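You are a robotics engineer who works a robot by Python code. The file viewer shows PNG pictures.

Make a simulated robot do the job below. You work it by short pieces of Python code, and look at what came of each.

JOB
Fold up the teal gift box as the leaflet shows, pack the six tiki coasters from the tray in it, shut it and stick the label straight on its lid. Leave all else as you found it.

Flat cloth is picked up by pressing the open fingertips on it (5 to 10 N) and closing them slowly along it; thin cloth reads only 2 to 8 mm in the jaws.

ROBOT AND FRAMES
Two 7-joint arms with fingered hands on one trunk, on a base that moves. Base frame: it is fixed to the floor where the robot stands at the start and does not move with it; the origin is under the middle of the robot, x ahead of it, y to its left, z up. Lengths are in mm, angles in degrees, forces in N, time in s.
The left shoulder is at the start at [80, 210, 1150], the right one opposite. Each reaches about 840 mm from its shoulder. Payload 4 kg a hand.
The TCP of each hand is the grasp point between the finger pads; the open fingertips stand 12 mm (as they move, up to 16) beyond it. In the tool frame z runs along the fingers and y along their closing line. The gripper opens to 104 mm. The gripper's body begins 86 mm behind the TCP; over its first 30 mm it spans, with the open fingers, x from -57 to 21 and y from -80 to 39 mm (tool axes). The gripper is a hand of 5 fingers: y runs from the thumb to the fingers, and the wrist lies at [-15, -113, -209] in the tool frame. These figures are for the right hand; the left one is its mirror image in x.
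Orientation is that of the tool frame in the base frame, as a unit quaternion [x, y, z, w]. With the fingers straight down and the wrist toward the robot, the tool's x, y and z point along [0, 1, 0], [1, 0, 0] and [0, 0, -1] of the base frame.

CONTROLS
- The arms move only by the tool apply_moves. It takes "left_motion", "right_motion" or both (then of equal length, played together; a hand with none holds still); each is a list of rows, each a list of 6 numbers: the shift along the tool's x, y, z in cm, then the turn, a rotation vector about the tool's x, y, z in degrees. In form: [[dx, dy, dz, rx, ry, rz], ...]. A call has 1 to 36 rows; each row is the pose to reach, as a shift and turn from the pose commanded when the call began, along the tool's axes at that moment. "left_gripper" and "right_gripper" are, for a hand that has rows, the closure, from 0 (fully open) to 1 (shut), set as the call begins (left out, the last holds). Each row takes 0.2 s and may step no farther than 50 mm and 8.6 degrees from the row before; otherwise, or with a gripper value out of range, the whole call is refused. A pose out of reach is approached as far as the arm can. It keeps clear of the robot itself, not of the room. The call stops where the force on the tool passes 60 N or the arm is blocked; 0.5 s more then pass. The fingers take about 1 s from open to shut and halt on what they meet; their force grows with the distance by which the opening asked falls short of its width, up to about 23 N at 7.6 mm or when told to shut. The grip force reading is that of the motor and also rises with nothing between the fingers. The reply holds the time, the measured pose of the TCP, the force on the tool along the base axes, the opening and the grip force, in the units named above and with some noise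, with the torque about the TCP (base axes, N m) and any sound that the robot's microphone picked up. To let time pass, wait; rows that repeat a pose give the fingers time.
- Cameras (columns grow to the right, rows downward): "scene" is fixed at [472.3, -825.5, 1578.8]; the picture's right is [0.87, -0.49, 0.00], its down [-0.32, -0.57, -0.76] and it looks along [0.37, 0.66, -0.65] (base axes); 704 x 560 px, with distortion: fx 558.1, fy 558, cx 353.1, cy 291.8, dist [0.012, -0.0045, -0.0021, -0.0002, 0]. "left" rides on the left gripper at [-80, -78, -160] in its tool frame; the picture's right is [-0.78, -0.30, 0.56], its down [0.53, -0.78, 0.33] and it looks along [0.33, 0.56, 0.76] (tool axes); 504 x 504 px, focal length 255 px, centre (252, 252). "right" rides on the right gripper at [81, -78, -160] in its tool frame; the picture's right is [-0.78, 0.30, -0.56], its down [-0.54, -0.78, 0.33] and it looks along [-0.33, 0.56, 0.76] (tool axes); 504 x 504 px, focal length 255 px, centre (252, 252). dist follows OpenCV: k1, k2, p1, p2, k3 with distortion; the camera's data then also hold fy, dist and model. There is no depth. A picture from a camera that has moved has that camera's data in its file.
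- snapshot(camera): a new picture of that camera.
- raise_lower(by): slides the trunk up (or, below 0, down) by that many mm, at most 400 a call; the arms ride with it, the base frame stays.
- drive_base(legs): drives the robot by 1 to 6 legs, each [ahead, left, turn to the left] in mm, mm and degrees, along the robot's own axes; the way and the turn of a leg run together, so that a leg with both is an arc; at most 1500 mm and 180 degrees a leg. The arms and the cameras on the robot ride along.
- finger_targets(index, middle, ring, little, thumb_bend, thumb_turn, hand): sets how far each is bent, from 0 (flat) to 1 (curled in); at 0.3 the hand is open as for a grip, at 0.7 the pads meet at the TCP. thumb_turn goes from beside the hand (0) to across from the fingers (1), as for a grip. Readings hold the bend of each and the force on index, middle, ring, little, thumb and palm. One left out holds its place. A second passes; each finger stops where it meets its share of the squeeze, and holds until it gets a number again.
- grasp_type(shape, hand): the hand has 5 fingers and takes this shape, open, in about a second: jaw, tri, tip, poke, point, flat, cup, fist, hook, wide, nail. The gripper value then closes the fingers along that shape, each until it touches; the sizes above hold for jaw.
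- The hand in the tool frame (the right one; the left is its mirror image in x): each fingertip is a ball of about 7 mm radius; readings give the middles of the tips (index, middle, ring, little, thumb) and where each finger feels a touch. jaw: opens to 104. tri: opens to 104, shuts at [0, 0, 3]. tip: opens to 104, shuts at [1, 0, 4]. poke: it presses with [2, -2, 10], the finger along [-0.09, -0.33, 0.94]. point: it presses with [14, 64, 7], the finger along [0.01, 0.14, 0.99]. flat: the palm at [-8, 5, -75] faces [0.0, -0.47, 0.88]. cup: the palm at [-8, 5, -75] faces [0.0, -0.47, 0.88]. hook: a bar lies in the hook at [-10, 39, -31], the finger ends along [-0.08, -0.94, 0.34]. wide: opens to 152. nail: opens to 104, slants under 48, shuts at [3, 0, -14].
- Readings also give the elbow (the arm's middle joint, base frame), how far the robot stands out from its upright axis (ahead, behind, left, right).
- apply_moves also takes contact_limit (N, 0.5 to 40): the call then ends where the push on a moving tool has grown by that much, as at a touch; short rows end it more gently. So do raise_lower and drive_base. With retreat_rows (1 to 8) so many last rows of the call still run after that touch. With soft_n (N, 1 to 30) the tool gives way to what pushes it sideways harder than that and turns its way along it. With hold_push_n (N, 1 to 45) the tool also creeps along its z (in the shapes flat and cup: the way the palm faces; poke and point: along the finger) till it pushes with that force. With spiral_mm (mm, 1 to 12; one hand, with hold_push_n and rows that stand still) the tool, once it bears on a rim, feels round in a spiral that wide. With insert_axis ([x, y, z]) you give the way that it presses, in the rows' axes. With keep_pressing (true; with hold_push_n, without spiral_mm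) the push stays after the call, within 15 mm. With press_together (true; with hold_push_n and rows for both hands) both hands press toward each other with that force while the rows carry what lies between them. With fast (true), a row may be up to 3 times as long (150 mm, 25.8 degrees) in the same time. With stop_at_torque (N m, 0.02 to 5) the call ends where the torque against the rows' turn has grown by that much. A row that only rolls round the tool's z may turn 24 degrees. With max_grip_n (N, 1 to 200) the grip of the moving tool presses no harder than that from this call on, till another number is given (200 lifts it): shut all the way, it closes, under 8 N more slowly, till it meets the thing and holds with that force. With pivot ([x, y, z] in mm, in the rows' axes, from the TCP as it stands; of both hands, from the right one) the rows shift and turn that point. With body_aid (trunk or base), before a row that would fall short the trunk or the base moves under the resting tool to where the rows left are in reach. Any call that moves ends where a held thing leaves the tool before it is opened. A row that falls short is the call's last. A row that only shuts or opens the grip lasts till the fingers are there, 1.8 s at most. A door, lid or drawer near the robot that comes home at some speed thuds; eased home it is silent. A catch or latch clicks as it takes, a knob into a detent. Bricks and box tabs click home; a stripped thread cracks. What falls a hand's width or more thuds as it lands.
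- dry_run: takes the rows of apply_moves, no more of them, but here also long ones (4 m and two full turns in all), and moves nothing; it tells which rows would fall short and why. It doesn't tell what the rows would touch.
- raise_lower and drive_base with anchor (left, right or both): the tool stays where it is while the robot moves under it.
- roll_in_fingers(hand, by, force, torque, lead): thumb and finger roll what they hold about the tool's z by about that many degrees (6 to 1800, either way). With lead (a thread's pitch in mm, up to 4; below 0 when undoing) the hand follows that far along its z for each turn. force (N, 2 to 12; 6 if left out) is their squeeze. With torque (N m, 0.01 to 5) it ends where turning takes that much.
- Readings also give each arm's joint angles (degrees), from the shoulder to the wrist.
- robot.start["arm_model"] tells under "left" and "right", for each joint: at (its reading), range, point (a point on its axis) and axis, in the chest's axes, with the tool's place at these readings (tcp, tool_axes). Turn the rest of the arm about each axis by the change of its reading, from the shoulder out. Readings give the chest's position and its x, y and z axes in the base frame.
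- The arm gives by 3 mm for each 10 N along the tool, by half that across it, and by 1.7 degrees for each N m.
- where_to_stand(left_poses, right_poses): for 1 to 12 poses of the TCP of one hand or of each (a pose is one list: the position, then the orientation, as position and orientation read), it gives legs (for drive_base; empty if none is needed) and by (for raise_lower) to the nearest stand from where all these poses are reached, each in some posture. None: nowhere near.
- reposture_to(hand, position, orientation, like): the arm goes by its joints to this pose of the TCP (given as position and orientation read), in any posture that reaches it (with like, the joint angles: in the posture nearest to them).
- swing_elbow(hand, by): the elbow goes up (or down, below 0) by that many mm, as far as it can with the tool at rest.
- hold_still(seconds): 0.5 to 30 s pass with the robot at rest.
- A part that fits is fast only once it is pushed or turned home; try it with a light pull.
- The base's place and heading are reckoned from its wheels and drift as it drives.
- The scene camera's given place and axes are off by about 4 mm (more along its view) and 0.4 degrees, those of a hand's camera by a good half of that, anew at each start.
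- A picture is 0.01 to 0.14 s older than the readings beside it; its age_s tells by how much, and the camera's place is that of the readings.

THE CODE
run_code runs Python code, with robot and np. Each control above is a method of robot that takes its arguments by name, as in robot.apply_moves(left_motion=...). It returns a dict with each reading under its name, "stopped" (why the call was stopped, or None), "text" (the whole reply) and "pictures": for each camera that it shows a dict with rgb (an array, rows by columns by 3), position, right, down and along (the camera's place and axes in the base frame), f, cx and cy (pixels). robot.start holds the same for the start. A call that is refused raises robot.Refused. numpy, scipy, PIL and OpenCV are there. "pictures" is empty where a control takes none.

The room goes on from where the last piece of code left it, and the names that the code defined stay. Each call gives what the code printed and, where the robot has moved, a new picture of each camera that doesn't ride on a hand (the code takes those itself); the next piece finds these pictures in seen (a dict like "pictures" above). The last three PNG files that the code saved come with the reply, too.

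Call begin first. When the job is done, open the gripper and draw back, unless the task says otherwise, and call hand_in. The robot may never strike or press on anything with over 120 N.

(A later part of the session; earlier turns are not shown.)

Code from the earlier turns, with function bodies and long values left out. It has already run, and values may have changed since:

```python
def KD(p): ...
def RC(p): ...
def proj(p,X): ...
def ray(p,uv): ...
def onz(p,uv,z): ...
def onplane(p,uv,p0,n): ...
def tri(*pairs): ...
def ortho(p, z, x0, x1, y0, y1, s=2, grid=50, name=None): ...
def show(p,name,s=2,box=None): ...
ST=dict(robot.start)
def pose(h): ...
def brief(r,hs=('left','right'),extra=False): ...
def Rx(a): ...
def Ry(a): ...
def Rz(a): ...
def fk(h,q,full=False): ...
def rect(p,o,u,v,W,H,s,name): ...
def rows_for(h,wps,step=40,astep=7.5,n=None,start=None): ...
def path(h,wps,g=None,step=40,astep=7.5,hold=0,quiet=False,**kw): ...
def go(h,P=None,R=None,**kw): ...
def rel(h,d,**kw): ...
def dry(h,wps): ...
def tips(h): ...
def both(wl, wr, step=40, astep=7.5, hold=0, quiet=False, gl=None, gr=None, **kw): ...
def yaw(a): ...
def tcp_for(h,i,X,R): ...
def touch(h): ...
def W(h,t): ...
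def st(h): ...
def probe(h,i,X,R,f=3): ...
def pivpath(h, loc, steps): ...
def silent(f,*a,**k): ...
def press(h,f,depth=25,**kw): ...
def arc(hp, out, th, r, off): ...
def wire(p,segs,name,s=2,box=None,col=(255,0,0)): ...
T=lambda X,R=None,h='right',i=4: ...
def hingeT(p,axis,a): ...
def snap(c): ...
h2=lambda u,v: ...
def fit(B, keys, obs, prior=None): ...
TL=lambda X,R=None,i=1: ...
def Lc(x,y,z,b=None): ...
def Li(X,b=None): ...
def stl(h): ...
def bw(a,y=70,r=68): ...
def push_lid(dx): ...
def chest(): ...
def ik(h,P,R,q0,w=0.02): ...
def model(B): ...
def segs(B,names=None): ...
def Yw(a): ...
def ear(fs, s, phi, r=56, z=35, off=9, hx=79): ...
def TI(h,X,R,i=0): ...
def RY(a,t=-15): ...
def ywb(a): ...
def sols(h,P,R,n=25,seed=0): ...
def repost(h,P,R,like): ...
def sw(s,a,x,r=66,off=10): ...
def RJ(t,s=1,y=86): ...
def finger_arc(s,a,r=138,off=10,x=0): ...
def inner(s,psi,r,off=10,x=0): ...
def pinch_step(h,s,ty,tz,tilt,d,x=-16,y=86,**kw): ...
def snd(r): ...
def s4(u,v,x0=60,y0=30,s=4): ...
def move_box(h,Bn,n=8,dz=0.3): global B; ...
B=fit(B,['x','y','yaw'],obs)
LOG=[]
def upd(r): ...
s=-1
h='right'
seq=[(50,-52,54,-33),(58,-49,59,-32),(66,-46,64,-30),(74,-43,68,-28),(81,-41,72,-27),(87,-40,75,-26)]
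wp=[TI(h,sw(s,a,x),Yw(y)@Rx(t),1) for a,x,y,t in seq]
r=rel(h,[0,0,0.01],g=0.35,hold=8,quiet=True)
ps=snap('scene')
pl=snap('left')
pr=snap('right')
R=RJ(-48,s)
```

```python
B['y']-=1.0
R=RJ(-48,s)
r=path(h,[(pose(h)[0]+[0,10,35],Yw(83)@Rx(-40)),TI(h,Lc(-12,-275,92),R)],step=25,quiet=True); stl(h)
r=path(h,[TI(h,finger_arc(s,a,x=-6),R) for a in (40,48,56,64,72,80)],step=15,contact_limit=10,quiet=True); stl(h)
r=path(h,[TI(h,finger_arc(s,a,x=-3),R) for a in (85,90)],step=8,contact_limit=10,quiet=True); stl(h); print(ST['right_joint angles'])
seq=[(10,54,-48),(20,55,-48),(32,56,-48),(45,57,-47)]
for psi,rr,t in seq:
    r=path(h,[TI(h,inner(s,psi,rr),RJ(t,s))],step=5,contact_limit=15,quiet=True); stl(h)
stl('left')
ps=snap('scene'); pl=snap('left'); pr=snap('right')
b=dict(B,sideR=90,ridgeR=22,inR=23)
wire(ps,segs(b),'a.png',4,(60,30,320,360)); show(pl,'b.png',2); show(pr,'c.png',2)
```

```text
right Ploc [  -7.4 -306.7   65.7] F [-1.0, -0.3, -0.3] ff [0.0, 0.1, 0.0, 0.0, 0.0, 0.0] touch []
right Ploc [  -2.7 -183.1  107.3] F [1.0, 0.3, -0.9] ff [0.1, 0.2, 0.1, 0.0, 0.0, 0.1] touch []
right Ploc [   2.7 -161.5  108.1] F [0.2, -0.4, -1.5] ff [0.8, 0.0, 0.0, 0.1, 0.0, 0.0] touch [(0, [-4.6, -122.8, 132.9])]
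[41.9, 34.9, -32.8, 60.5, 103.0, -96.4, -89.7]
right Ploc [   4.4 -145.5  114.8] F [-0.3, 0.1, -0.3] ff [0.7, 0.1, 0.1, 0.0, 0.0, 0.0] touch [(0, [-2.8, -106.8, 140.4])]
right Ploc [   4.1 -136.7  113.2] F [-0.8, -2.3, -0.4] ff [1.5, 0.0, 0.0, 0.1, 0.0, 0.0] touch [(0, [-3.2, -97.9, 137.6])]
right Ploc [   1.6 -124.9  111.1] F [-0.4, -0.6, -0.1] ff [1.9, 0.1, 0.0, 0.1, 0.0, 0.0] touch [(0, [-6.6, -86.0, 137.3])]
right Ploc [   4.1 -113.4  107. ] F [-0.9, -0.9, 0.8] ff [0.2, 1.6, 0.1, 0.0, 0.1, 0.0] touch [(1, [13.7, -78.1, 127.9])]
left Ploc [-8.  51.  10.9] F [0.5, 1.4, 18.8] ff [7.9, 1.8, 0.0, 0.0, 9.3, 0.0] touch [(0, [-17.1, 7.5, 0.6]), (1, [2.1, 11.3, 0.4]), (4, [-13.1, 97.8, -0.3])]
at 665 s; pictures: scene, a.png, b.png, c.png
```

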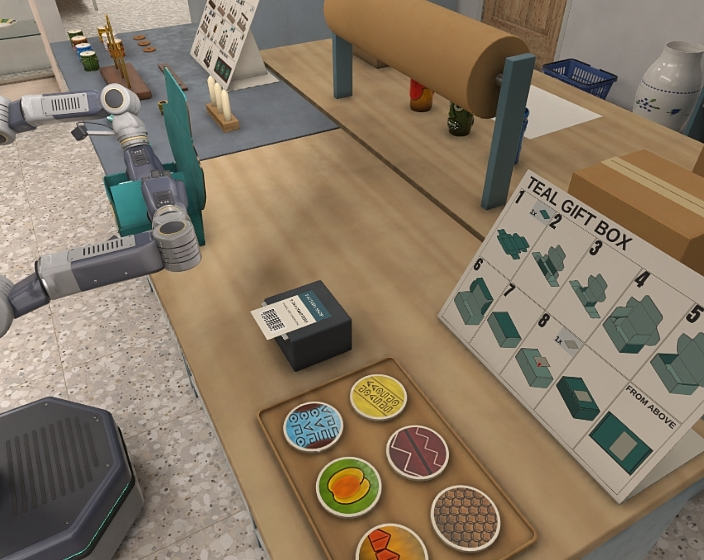

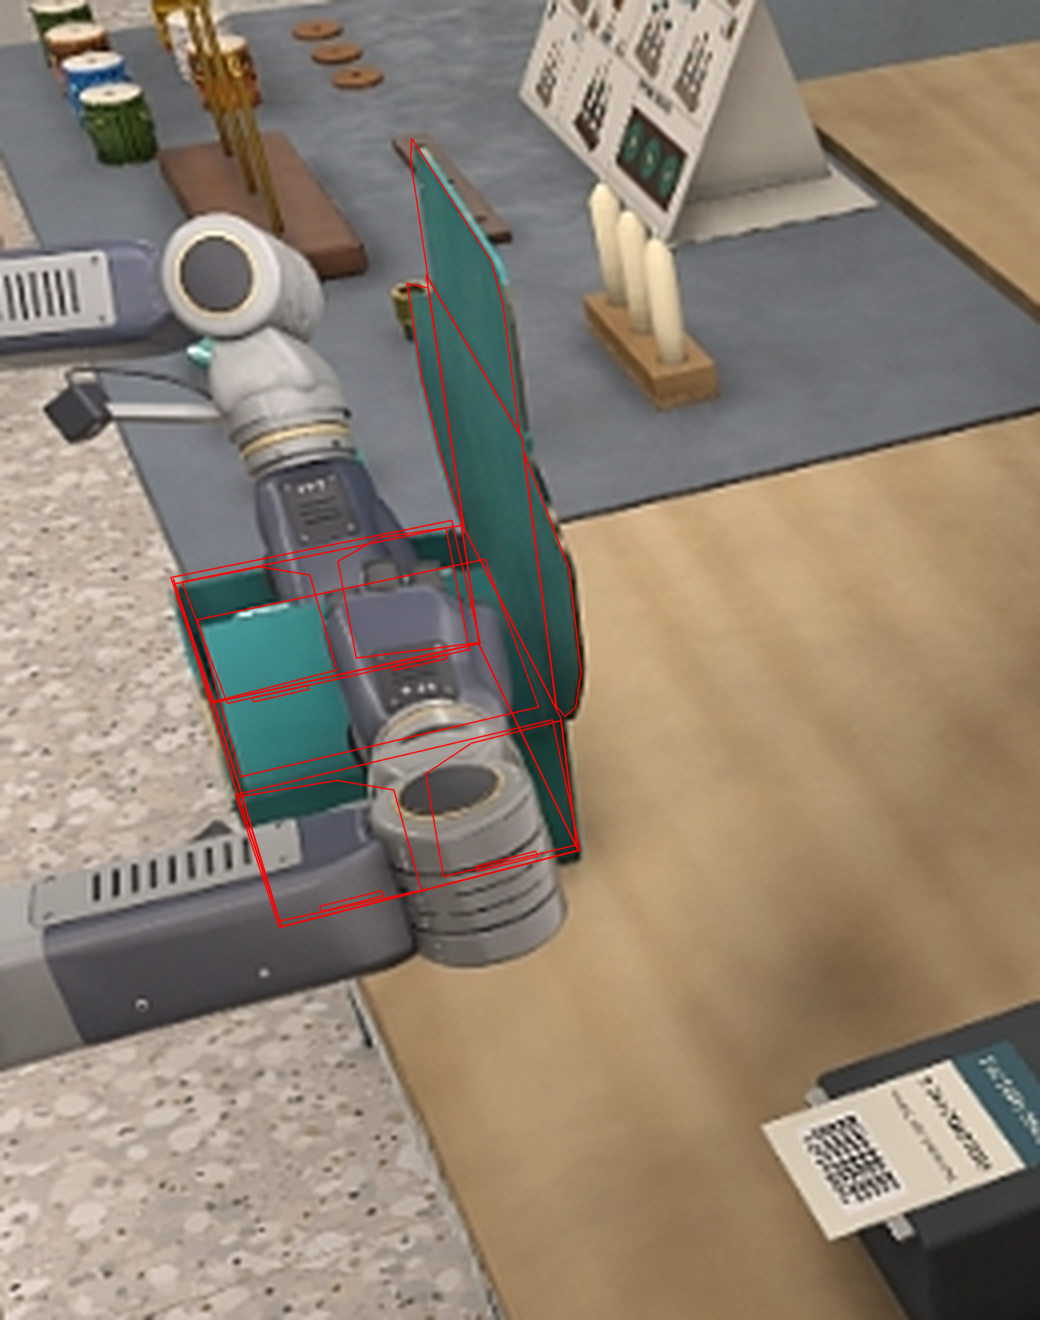

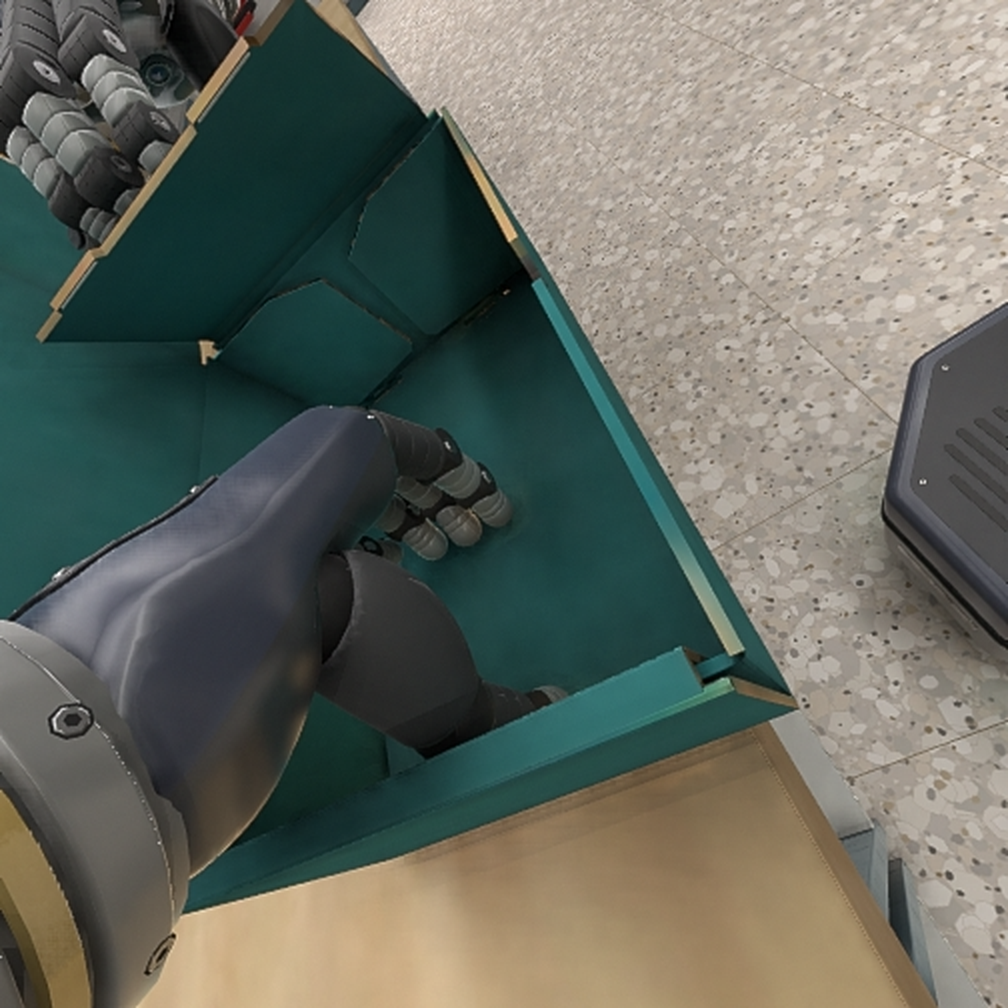

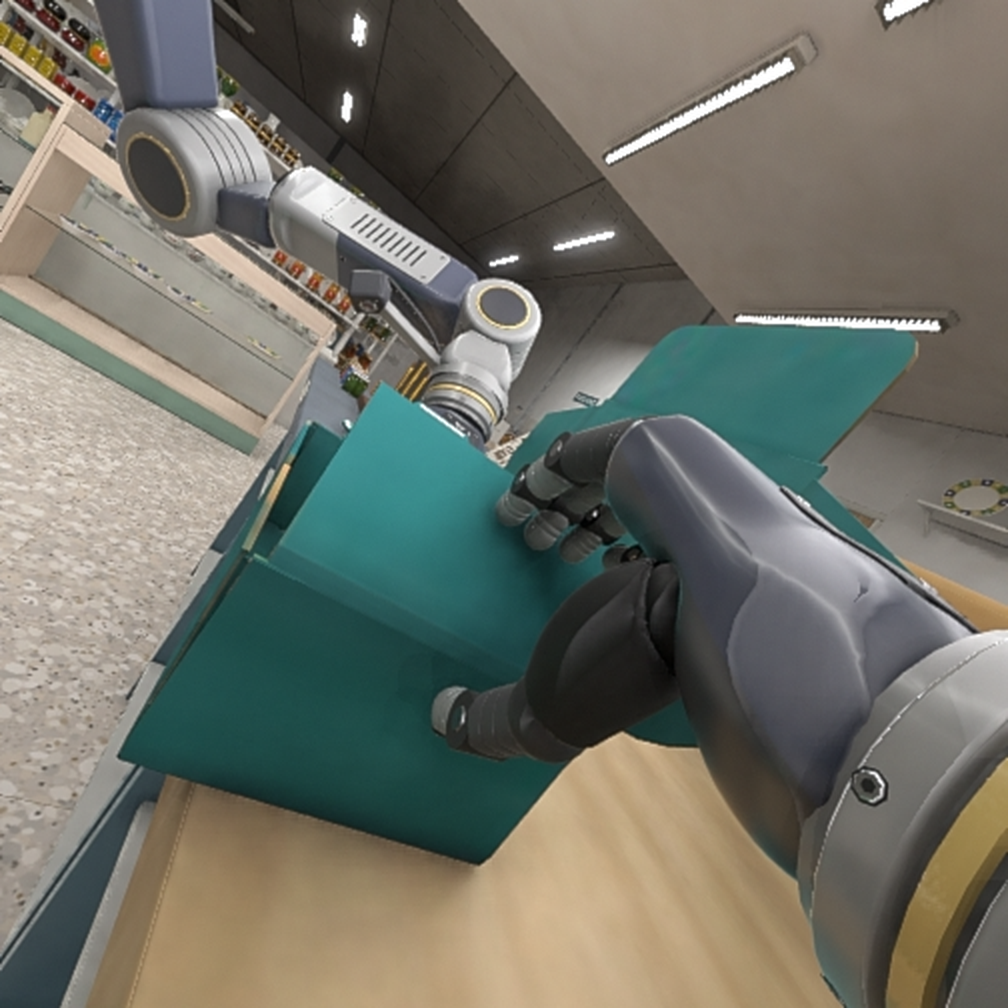

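```python
for psi,rr,t in [(53,58,-45),(60,59,-42),(68,60,-37),(75,61,-32)]:
    r=path(h,[TI(h,inner(s,psi,rr,x=-6),RJ(t,s))],step=5,astep=3,contact_limit=15,quiet=True); stl(h); print('   ',Li(tips(h))[[1,4]].tolist())
for a in [(129.5,67,-20,80.5),(129.5,60,-13,75)]:
    r=pinch_step(h,s,*a)
stl('left')
ps=snap('scene'); pl=snap('left'); pr=snap('right')
show(pl,'b.png',2); show(pr,'c.png',2)
```

```text
right Ploc [  -2.8 -109.4  101.3] F [0.1, -1.4, 1.2] ff [1.4, 0.4, 0.1, 0.0, 0.0, 0.0] touch [(0, [-9.8, -68.6, 123.9]), (1, [7.1, -72.9, 121.3])]
    [[10.7, -78.9, 127.1], [-4.9, -136.8, 69.8]]
right Ploc [  -0.5 -102.2   98.5] F [-0.5, -1.9, 1.7] ff [0.1, 1.9, 0.1, 0.0, 0.0, 0.1] touch [(1, [9.1, -63.8, 117.5])]
    [[12.5, -70.2, 122.8], [-2.1, -131.2, 68.5]]
right Ploc [  -2.8 -101.4   97.9] F [0.3, -1.4, 1.9] ff [0.0, 2.0, 0.1, 0.0, 0.1, 0.0] touch [(1, [7.5, -62.3, 112.4])]
    [[10.2, -67.9, 118.8], [-5.0, -132.8, 70.3]]
right Ploc [  0.2 -94.9  91.3] F [-1.1, -0.6, 1.4] ff [0.0, 1.5, 0.1, 0.0, 0.0, 0.1] touch [(1, [8.8, -54.0, 102.4])]
    [[14.0, -59.1, 109.7], [-1.9, -128.8, 67.0]]
right Ploc [-13.  -94.4  84.1] F [0.6, 0.9, 1.8] ff [0.0, 1.7, 0.1, 0.0, 0.0, 0.0] touch [(1, [0.5, -54.0, 86.6])]
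   tips [[1.5, -55.7, 94.6], [-15.8, -132.5, 67.1]] 67.3 []
right Ploc [-14.1 -92.6  72.2] F [0.4, -1.6, 2.4] ff [0.0, 1.6, 0.0, 0.0, 1.3, 0.0] touch [(1, [3.2, -55.9, 70.0]), (4, [-16.0, -120.7, 60.7])]
   tips [[-1.0, -57.5, 77.3], [-16.1, -128.2, 61.2]] 58.4 []
left Ploc [-8.  51.1 10.9] F [-0.2, 0.1, 18.6] ff [7.5, 1.9, 0.0, 0.0, 9.9, 0.0] touch [(0, [-15.9, 7.1, 0.0]), (1, [1.4, 11.2, 0.7]), (4, [-13.9, 97.7, -0.9])]
at 671 s; pictures: scene, b.png, c.png
```

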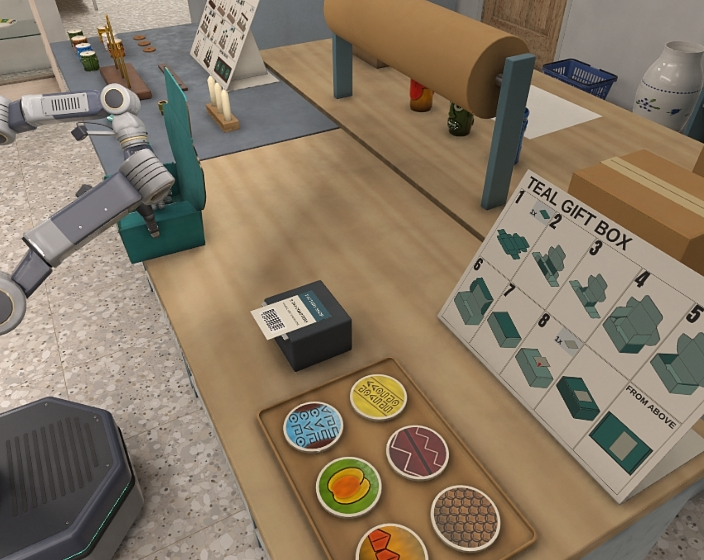

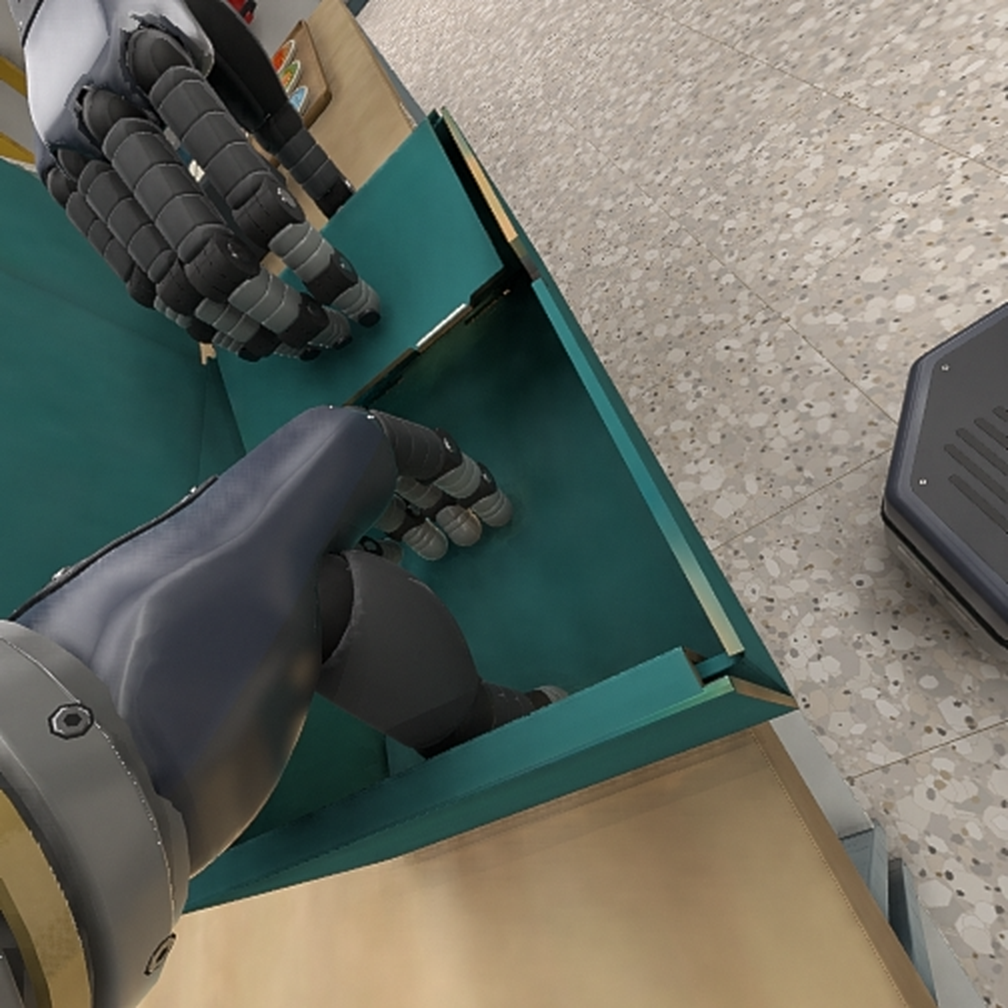

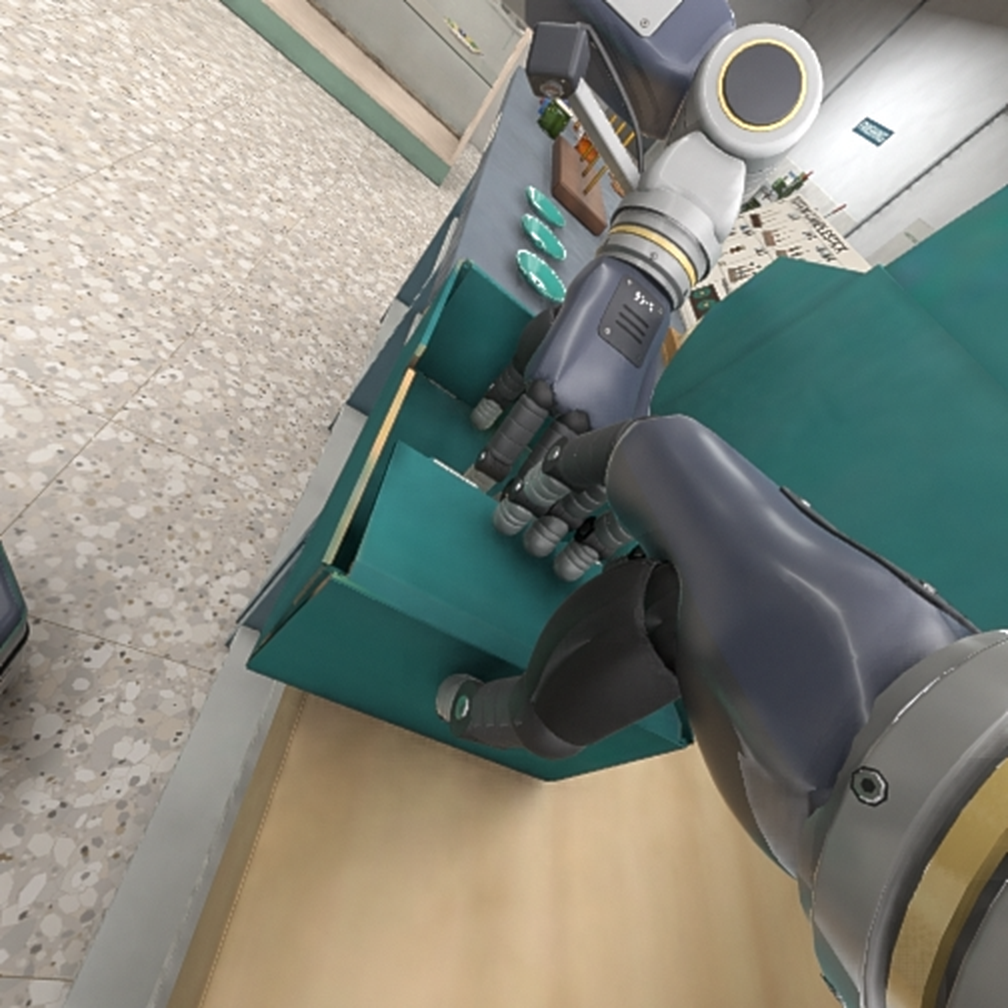

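```python
for a in [(129.5,55,-7,68),(129.5,50,-2,59.5),(129,47,0,49),(129,45,0,38)]:
    r=pinch_step(h,s,*a)
stl('left')
pl=snap('left'); pr=snap('right')
show(pl,'b.png',2); show(pr,'c.png',2)
```

```text
right Ploc [-14.7 -96.8  62.1] F [-0.4, -1.3, 3.3] ff [0.1, 0.9, 0.9, 0.0, 1.5, 0.0] touch [(1, [3.2, -65.2, 53.9]), (2, [17.7, -71.0, 56.5]), (4, [-16.5, -120.7, 54.5])]
   tips [[-2.2, -65.3, 61.3], [-16.3, -128.0, 55.3]] 48.4 []
right Ploc [-13.9 -99.1  53.9] F [-0.7, -0.9, 3.7] ff [0.0, 1.9, 0.6, 0.1, 1.6, 0.0] touch [(1, [3.2, -73.6, 43.7]), (2, [15.2, -78.6, 49.2]), (4, [-16.0, -119.1, 50.2])]
   tips [[-0.4, -71.0, 50.2], [-15.7, -126.7, 50.0]] 42.4 []
right Ploc [ -14.4 -104.6   51.1] F [0.1, -2.6, 3.5] ff [1.2, 1.0, 0.5, 0.0, 6.1, 0.0] touch [(0, [-18.2, -85.8, 44.9]), (1, [-0.4, -84.5, 42.6]), (2, [14.7, -87.4, 48.4]), (4, [-16.9, -121.8, 48.4])]
   tips [[-1.9, -80.2, 47.8], [-15.7, -126.5, 47.1]] 33.7 []
right Ploc [ -14.  -110.3   48.7] F [-2.1, -3.0, 5.2] ff [2.3, 2.0, 0.5, 0.0, 8.1, 0.0] touch [(0, [-19.2, -99.1, 42.5]), (1, [-1.2, -98.4, 43.3]), (2, [15.1, -99.1, 46.6]), (4, [-15.2, -120.2, 46.5])]
   tips [[-1.7, -93.5, 45.4], [-16.5, -125.6, 47.0]] 23.9 []
left Ploc [-8.1 51.  10.9] F [0.5, 1.4, 18.9] ff [7.7, 1.5, 0.1, 0.0, 9.6, 0.0] touch [(0, [-16.8, 7.7, 0.0]), (1, [1.3, 11.4, 0.2]), (4, [-13.4, 98.6, 0.1])]
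at 676 s; pictures: scene, b.png, c.png
```

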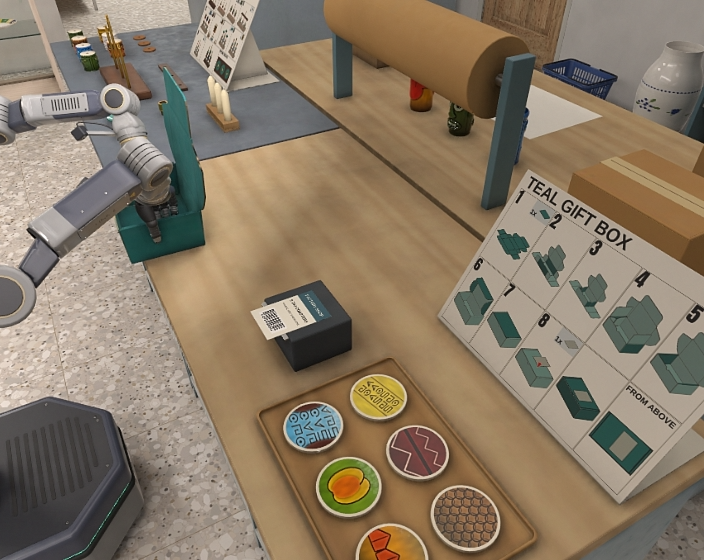

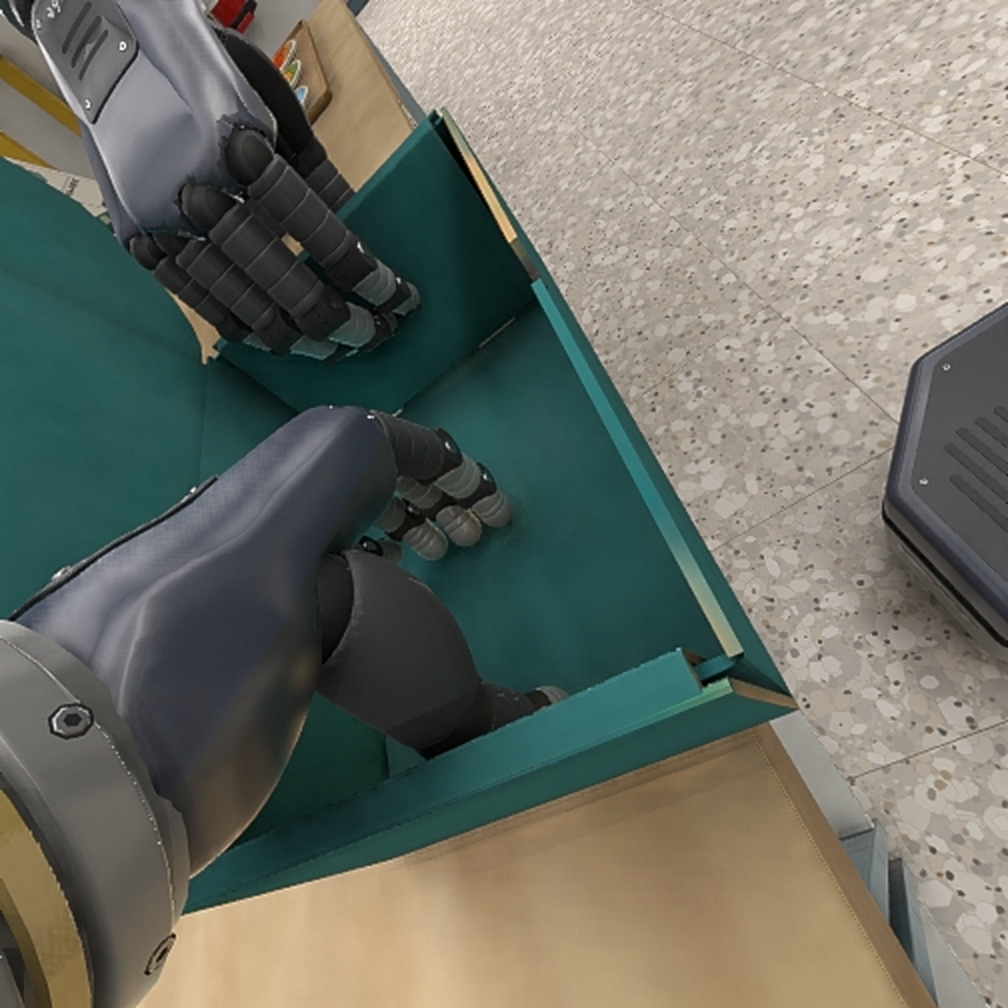

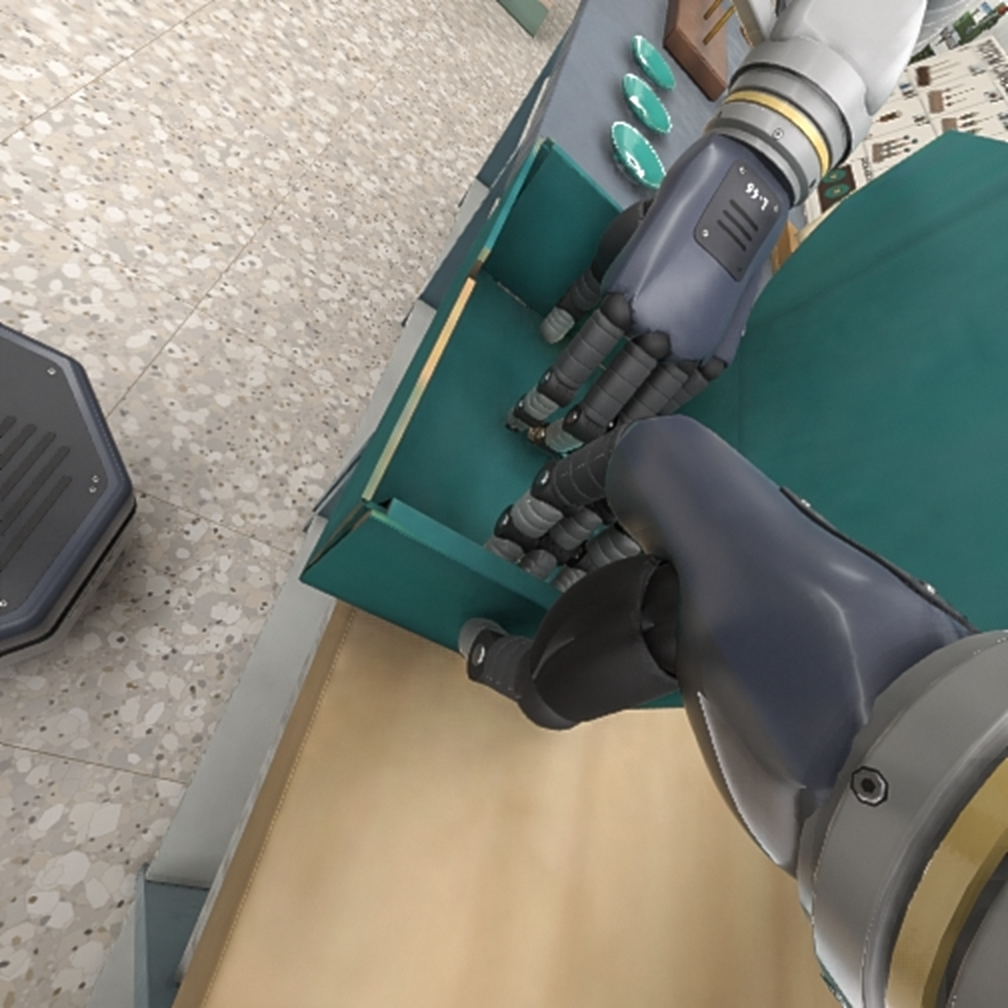

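```python
for a in [(130,49,0,32),(129.5,51,0,26)]:
    r=pinch_step(h,s,*a)
r=go(h,Lc(-15,-116.5,54),RJ(0,s),g=1.0,max_grip_n=200,hold=6,quiet=True); stl(h); print(r['right_gripper_width'])
r=upd(robot.hold_still(seconds=1.5)); stl(h); print(r['right_gripper_width'])
pl=snap('left'); pr=snap('right')
show(pl,'b.png',4,(80,30,332,282)); show(pr,'c.png',2)
```

```text
right Ploc [ -15.  -112.7   49.3] F [-1.5, 2.1, -0.1] ff [3.2, 2.9, 1.3, 0.4, 7.6, 0.0] touch [(0, [-19.8, -101.8, 44.1]), (1, [-2.4, -101.0, 42.9]), (2, [13.5, -103.1, 47.4]), (4, [-15.6, -121.6, 47.1])]
   tips [[-3.0, -96.7, 46.6], [-16.3, -127.4, 46.9]] 18.4 []
right Ploc [ -15.1 -115.7   53. ] F [0.2, 6.1, -0.7] ff [6.4, 5.3, 2.0, 0.6, 9.9, 0.0] touch [(0, [-20.6, -104.1, 48.0]), (1, [-3.9, -104.2, 46.6]), (2, [13.9, -105.0, 51.0]), (3, [26.8, -109.0, 63.9]), (4, [-15.6, -123.7, 51.0])]
   tips [[-2.7, -100.1, 48.0], [-15.6, -128.8, 50.7]] 16.2 []
right Ploc [ -15.5 -116.8   53.6] F [0.3, 4.5, -0.9] ff [9.8, 7.2, 2.0, 2.3, 16.8, 0.1] touch [(0, [-21.4, -106.7, 49.4]), (1, [-4.0, -107.0, 48.1]), (2, [12.3, -108.0, 52.1]), (3, [28.2, -110.1, 64.7]), (4, [-15.8, -124.1, 51.9])]
13.6
right Ploc [ -15.4 -117.2   53.6] F [0.8, 4.6, -0.1] ff [9.5, 6.9, 1.8, 2.1, 16.3, 0.0] touch [(0, [-20.6, -107.2, 50.0]), (1, [-3.6, -107.0, 48.7]), (2, [12.2, -108.4, 55.0]), (3, [26.9, -109.7, 64.7]), (4, [-16.1, -124.0, 52.2])]
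13.4
at 681 s; pictures: scene, b.png, c.png
```

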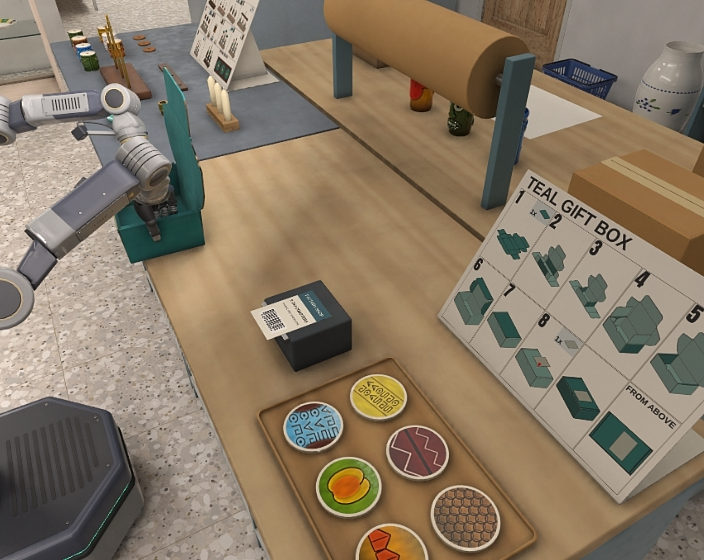

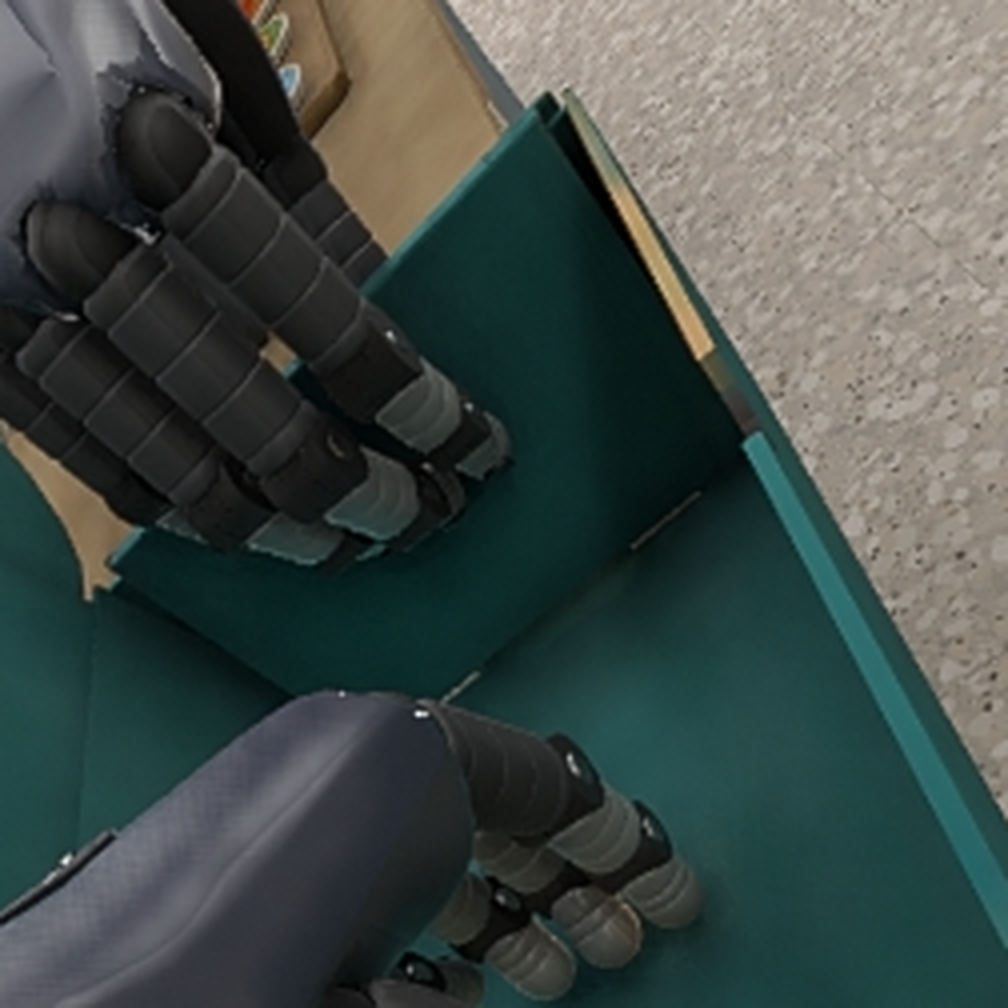

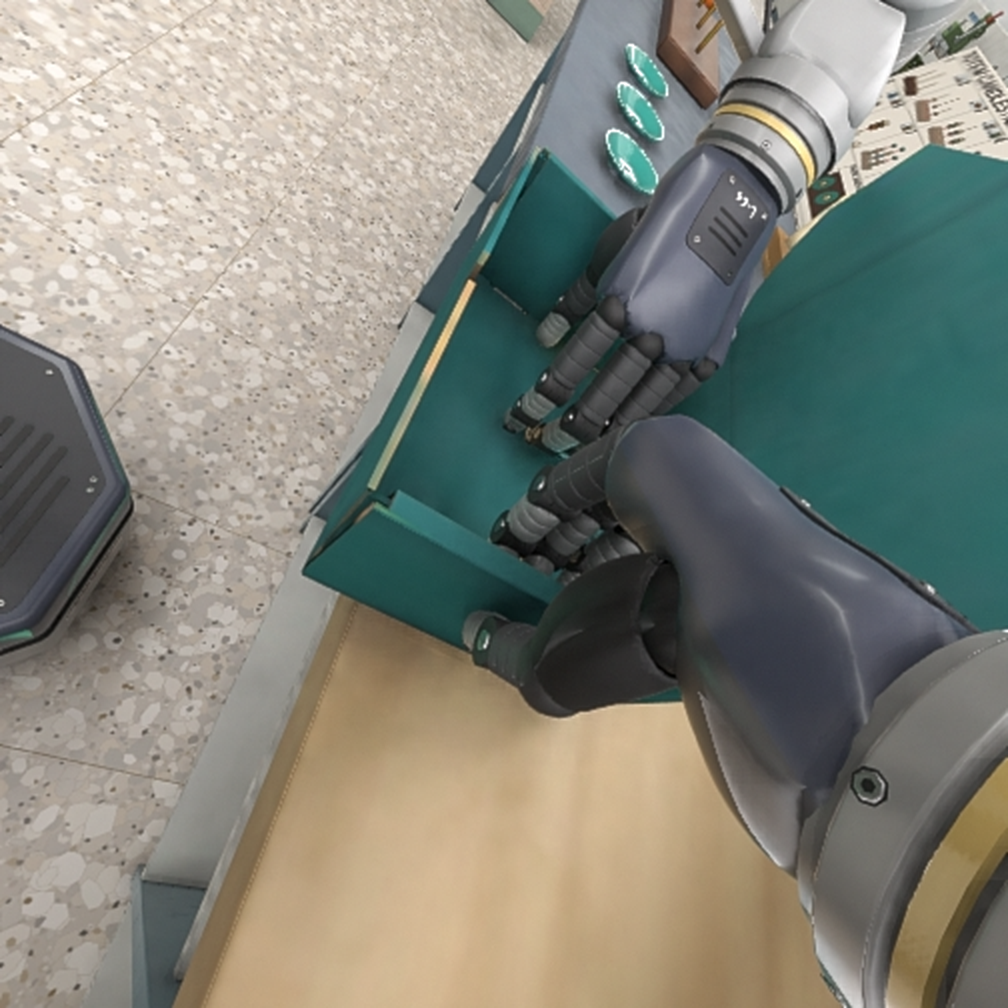

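```python
for k,(y,z) in enumerate([(-115.5,55.5),(-115,57),(-115,58.5)]):
    r=go(h,Lc(-15,y,z),RJ(0,s),hold=6,quiet=True); stl(h); print(r['right_gripper_width'],r['right_mean force'])
    if r['right_gripper_width']<9: break
stl('left')
pl=snap('left'); pr=snap('right')
show(pl,'b.png',4,(80,30,332,282)); show(pr,'c.png',2)
```

```text
right Ploc [ -14.7 -116.9   54.6] F [-1.6, 1.3, -1.6] ff [8.4, 4.9, 1.5, 2.6, 16.4, 0.1] touch [(0, [-20.2, -110.2, 50.2]), (1, [-3.1, -110.2, 50.0]), (2, [13.9, -109.1, 55.1]), (3, [27.5, -111.9, 66.5]), (4, [-15.3, -123.3, 52.5])]
11.4 [-0.54, 1.86, -1.17]
right Ploc [ -16.8 -116.2   55.7] F [-0.2, -3.4, -0.9] ff [7.0, 5.2, 1.4, 2.4, 18.4, 0.0] touch [(0, [-21.1, -111.8, 53.4]), (1, [-6.4, -110.9, 52.4]), (2, [10.7, -112.0, 56.0]), (3, [25.9, -111.8, 68.9]), (4, [-17.0, -120.9, 54.3])]
7.4 [0.24, -2.11, -1.45]
left Ploc [-8.3 50.6 11.1] F [-1.5, 1.7, 18.9] ff [11.8, 3.7, 0.0, 0.0, 4.0, 0.0] touch [(0, [-17.3, 6.5, 1.7]), (1, [0.1, 10.0, 1.1]), (4, [-13.4, 95.6, -1.7])]
at 686 s; pictures: scene, b.png, c.png
```

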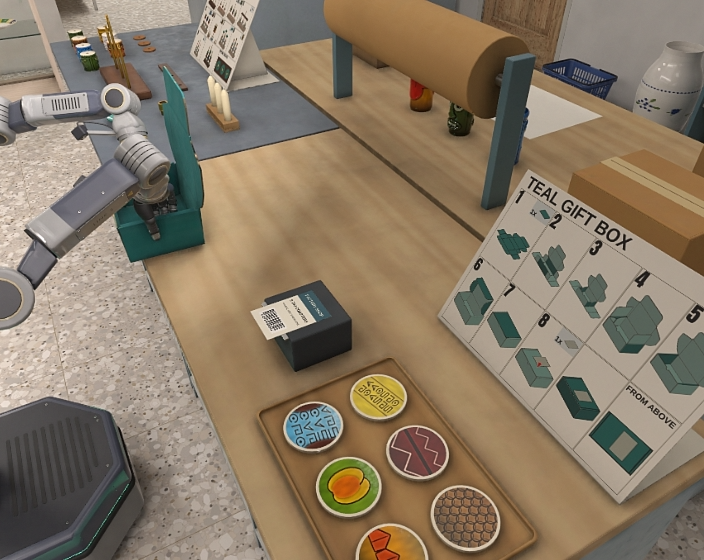

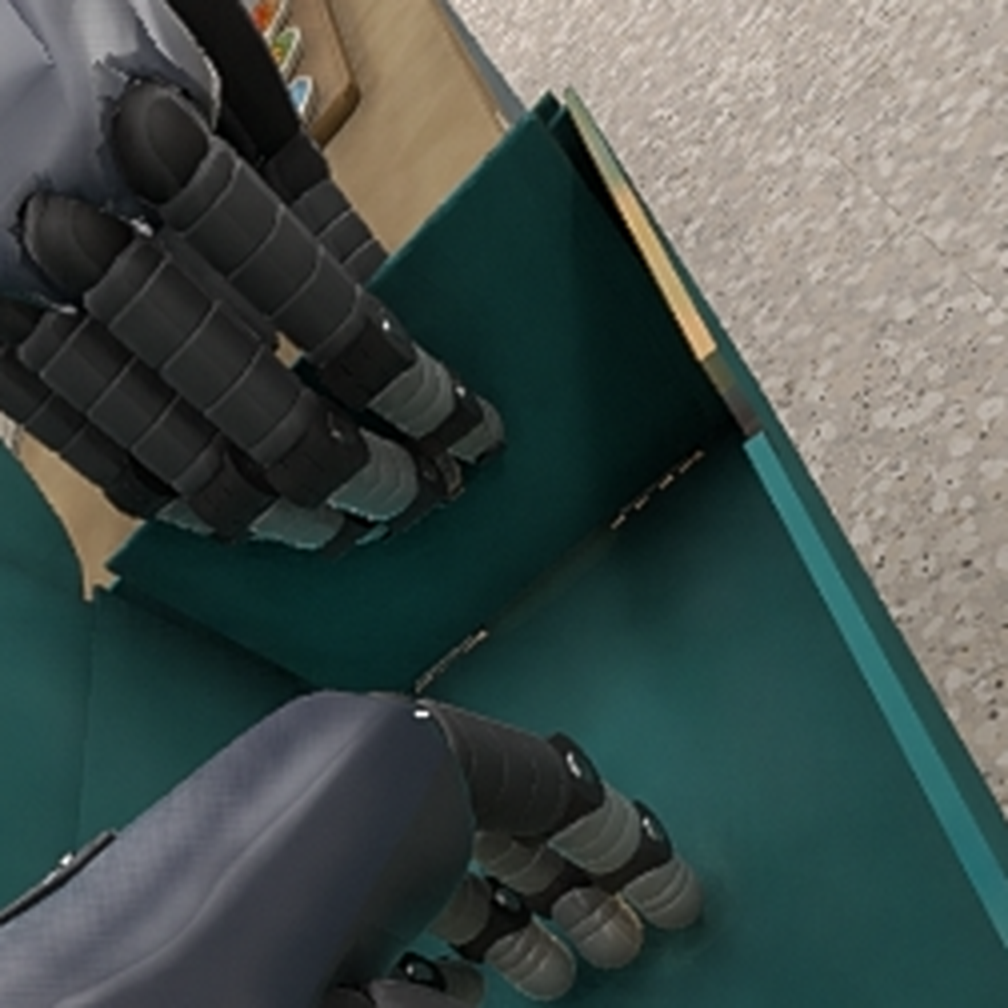

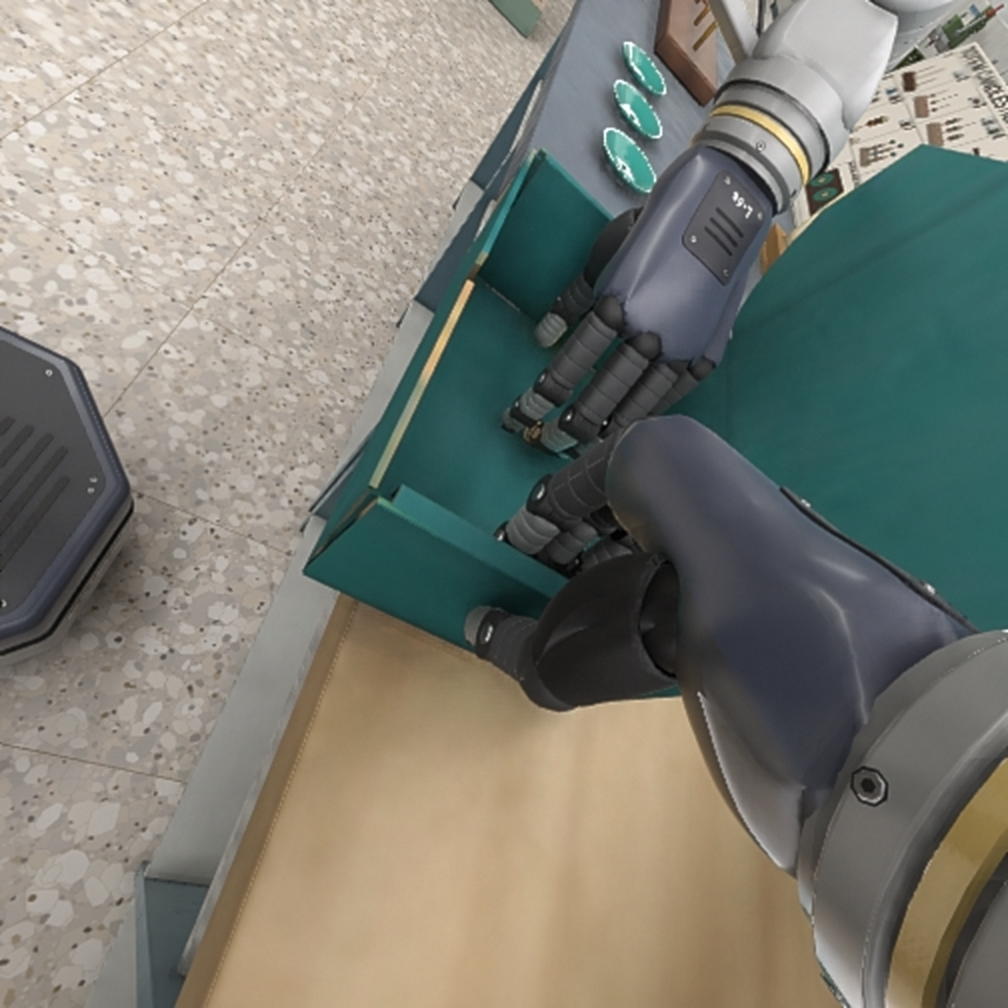

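```python
for k,(y,z) in enumerate([(-116,54),(-116,52),(-116,50)]):
    r=go(h,Lc(-15.5,y,z),RJ(0,s),hold=5,quiet=True); stl(h); print(r['right_gripper_width'],r['right_mean force'])
    if r['right_mean force'][2]>6: break
stl('left')
r=upd(robot.hold_still(seconds=2)); stl(h)
pl=snap('left'); pr=snap('right')
show(pl,'b.png',4,(80,30,332,282)); show(pr,'c.png',2); print(LOG)
```

```text
right Ploc [ -14.2 -116.2   54.9] F [-2.2, -3.8, -1.0] ff [7.0, 4.7, 1.6, 2.3, 19.0, 0.0] touch [(0, [-19.6, -111.9, 51.5]), (1, [-2.8, -112.0, 51.6]), (2, [13.1, -112.1, 56.2]), (3, [28.2, -111.2, 68.3]), (4, [-15.1, -121.2, 52.4])]
7.2 [-1.6, -3.33, -0.53]
right Ploc [ -14.6 -116.6   53.1] F [-0.1, -4.6, -0.8] ff [6.6, 4.5, 1.7, 2.9, 19.2, 0.1] touch [(0, [-19.9, -111.9, 49.6]), (1, [-3.2, -112.2, 49.7]), (2, [12.5, -112.3, 53.5]), (3, [28.8, -111.2, 65.9]), (4, [-15.5, -121.4, 50.7])]
6.9 [-0.42, -3.79, 0.31]
right Ploc [ -15.9 -117.1   51.6] F [-0.2, -4.6, -0.3] ff [6.7, 4.6, 1.6, 2.0, 19.9, 0.1] touch [(0, [-20.7, -112.0, 48.5]), (1, [-4.0, -112.7, 48.0]), (2, [11.2, -112.4, 53.3]), (3, [26.8, -113.2, 64.1]), (4, [-16.5, -121.0, 49.4])]
6.9 [-0.95, -4.61, 0.25]
left Ploc [-7.5 51.1 11.7] F [0.0, -0.2, 16.9] ff [6.8, 2.1, 0.0, 0.1, 8.4, 0.1] touch [(0, [-16.6, 8.1, 1.4]), (1, [0.4, 11.2, 1.1]), (4, [-13.4, 97.3, 1.1])]
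right Ploc [ -15.9 -117.1   51.7] F [-0.4, -5.7, -0.8] ff [6.7, 4.4, 1.6, 1.9, 19.7, 0.0] touch [(0, [-20.7, -113.2, 48.6]), (1, [-3.1, -112.8, 48.2]), (2, [10.7, -112.7, 53.2]), (3, [26.5, -113.6, 64.9]), (4, [-15.8, -121.7, 49.1])]
[]
at 691 s; pictures: scene, b.png, c.png
```

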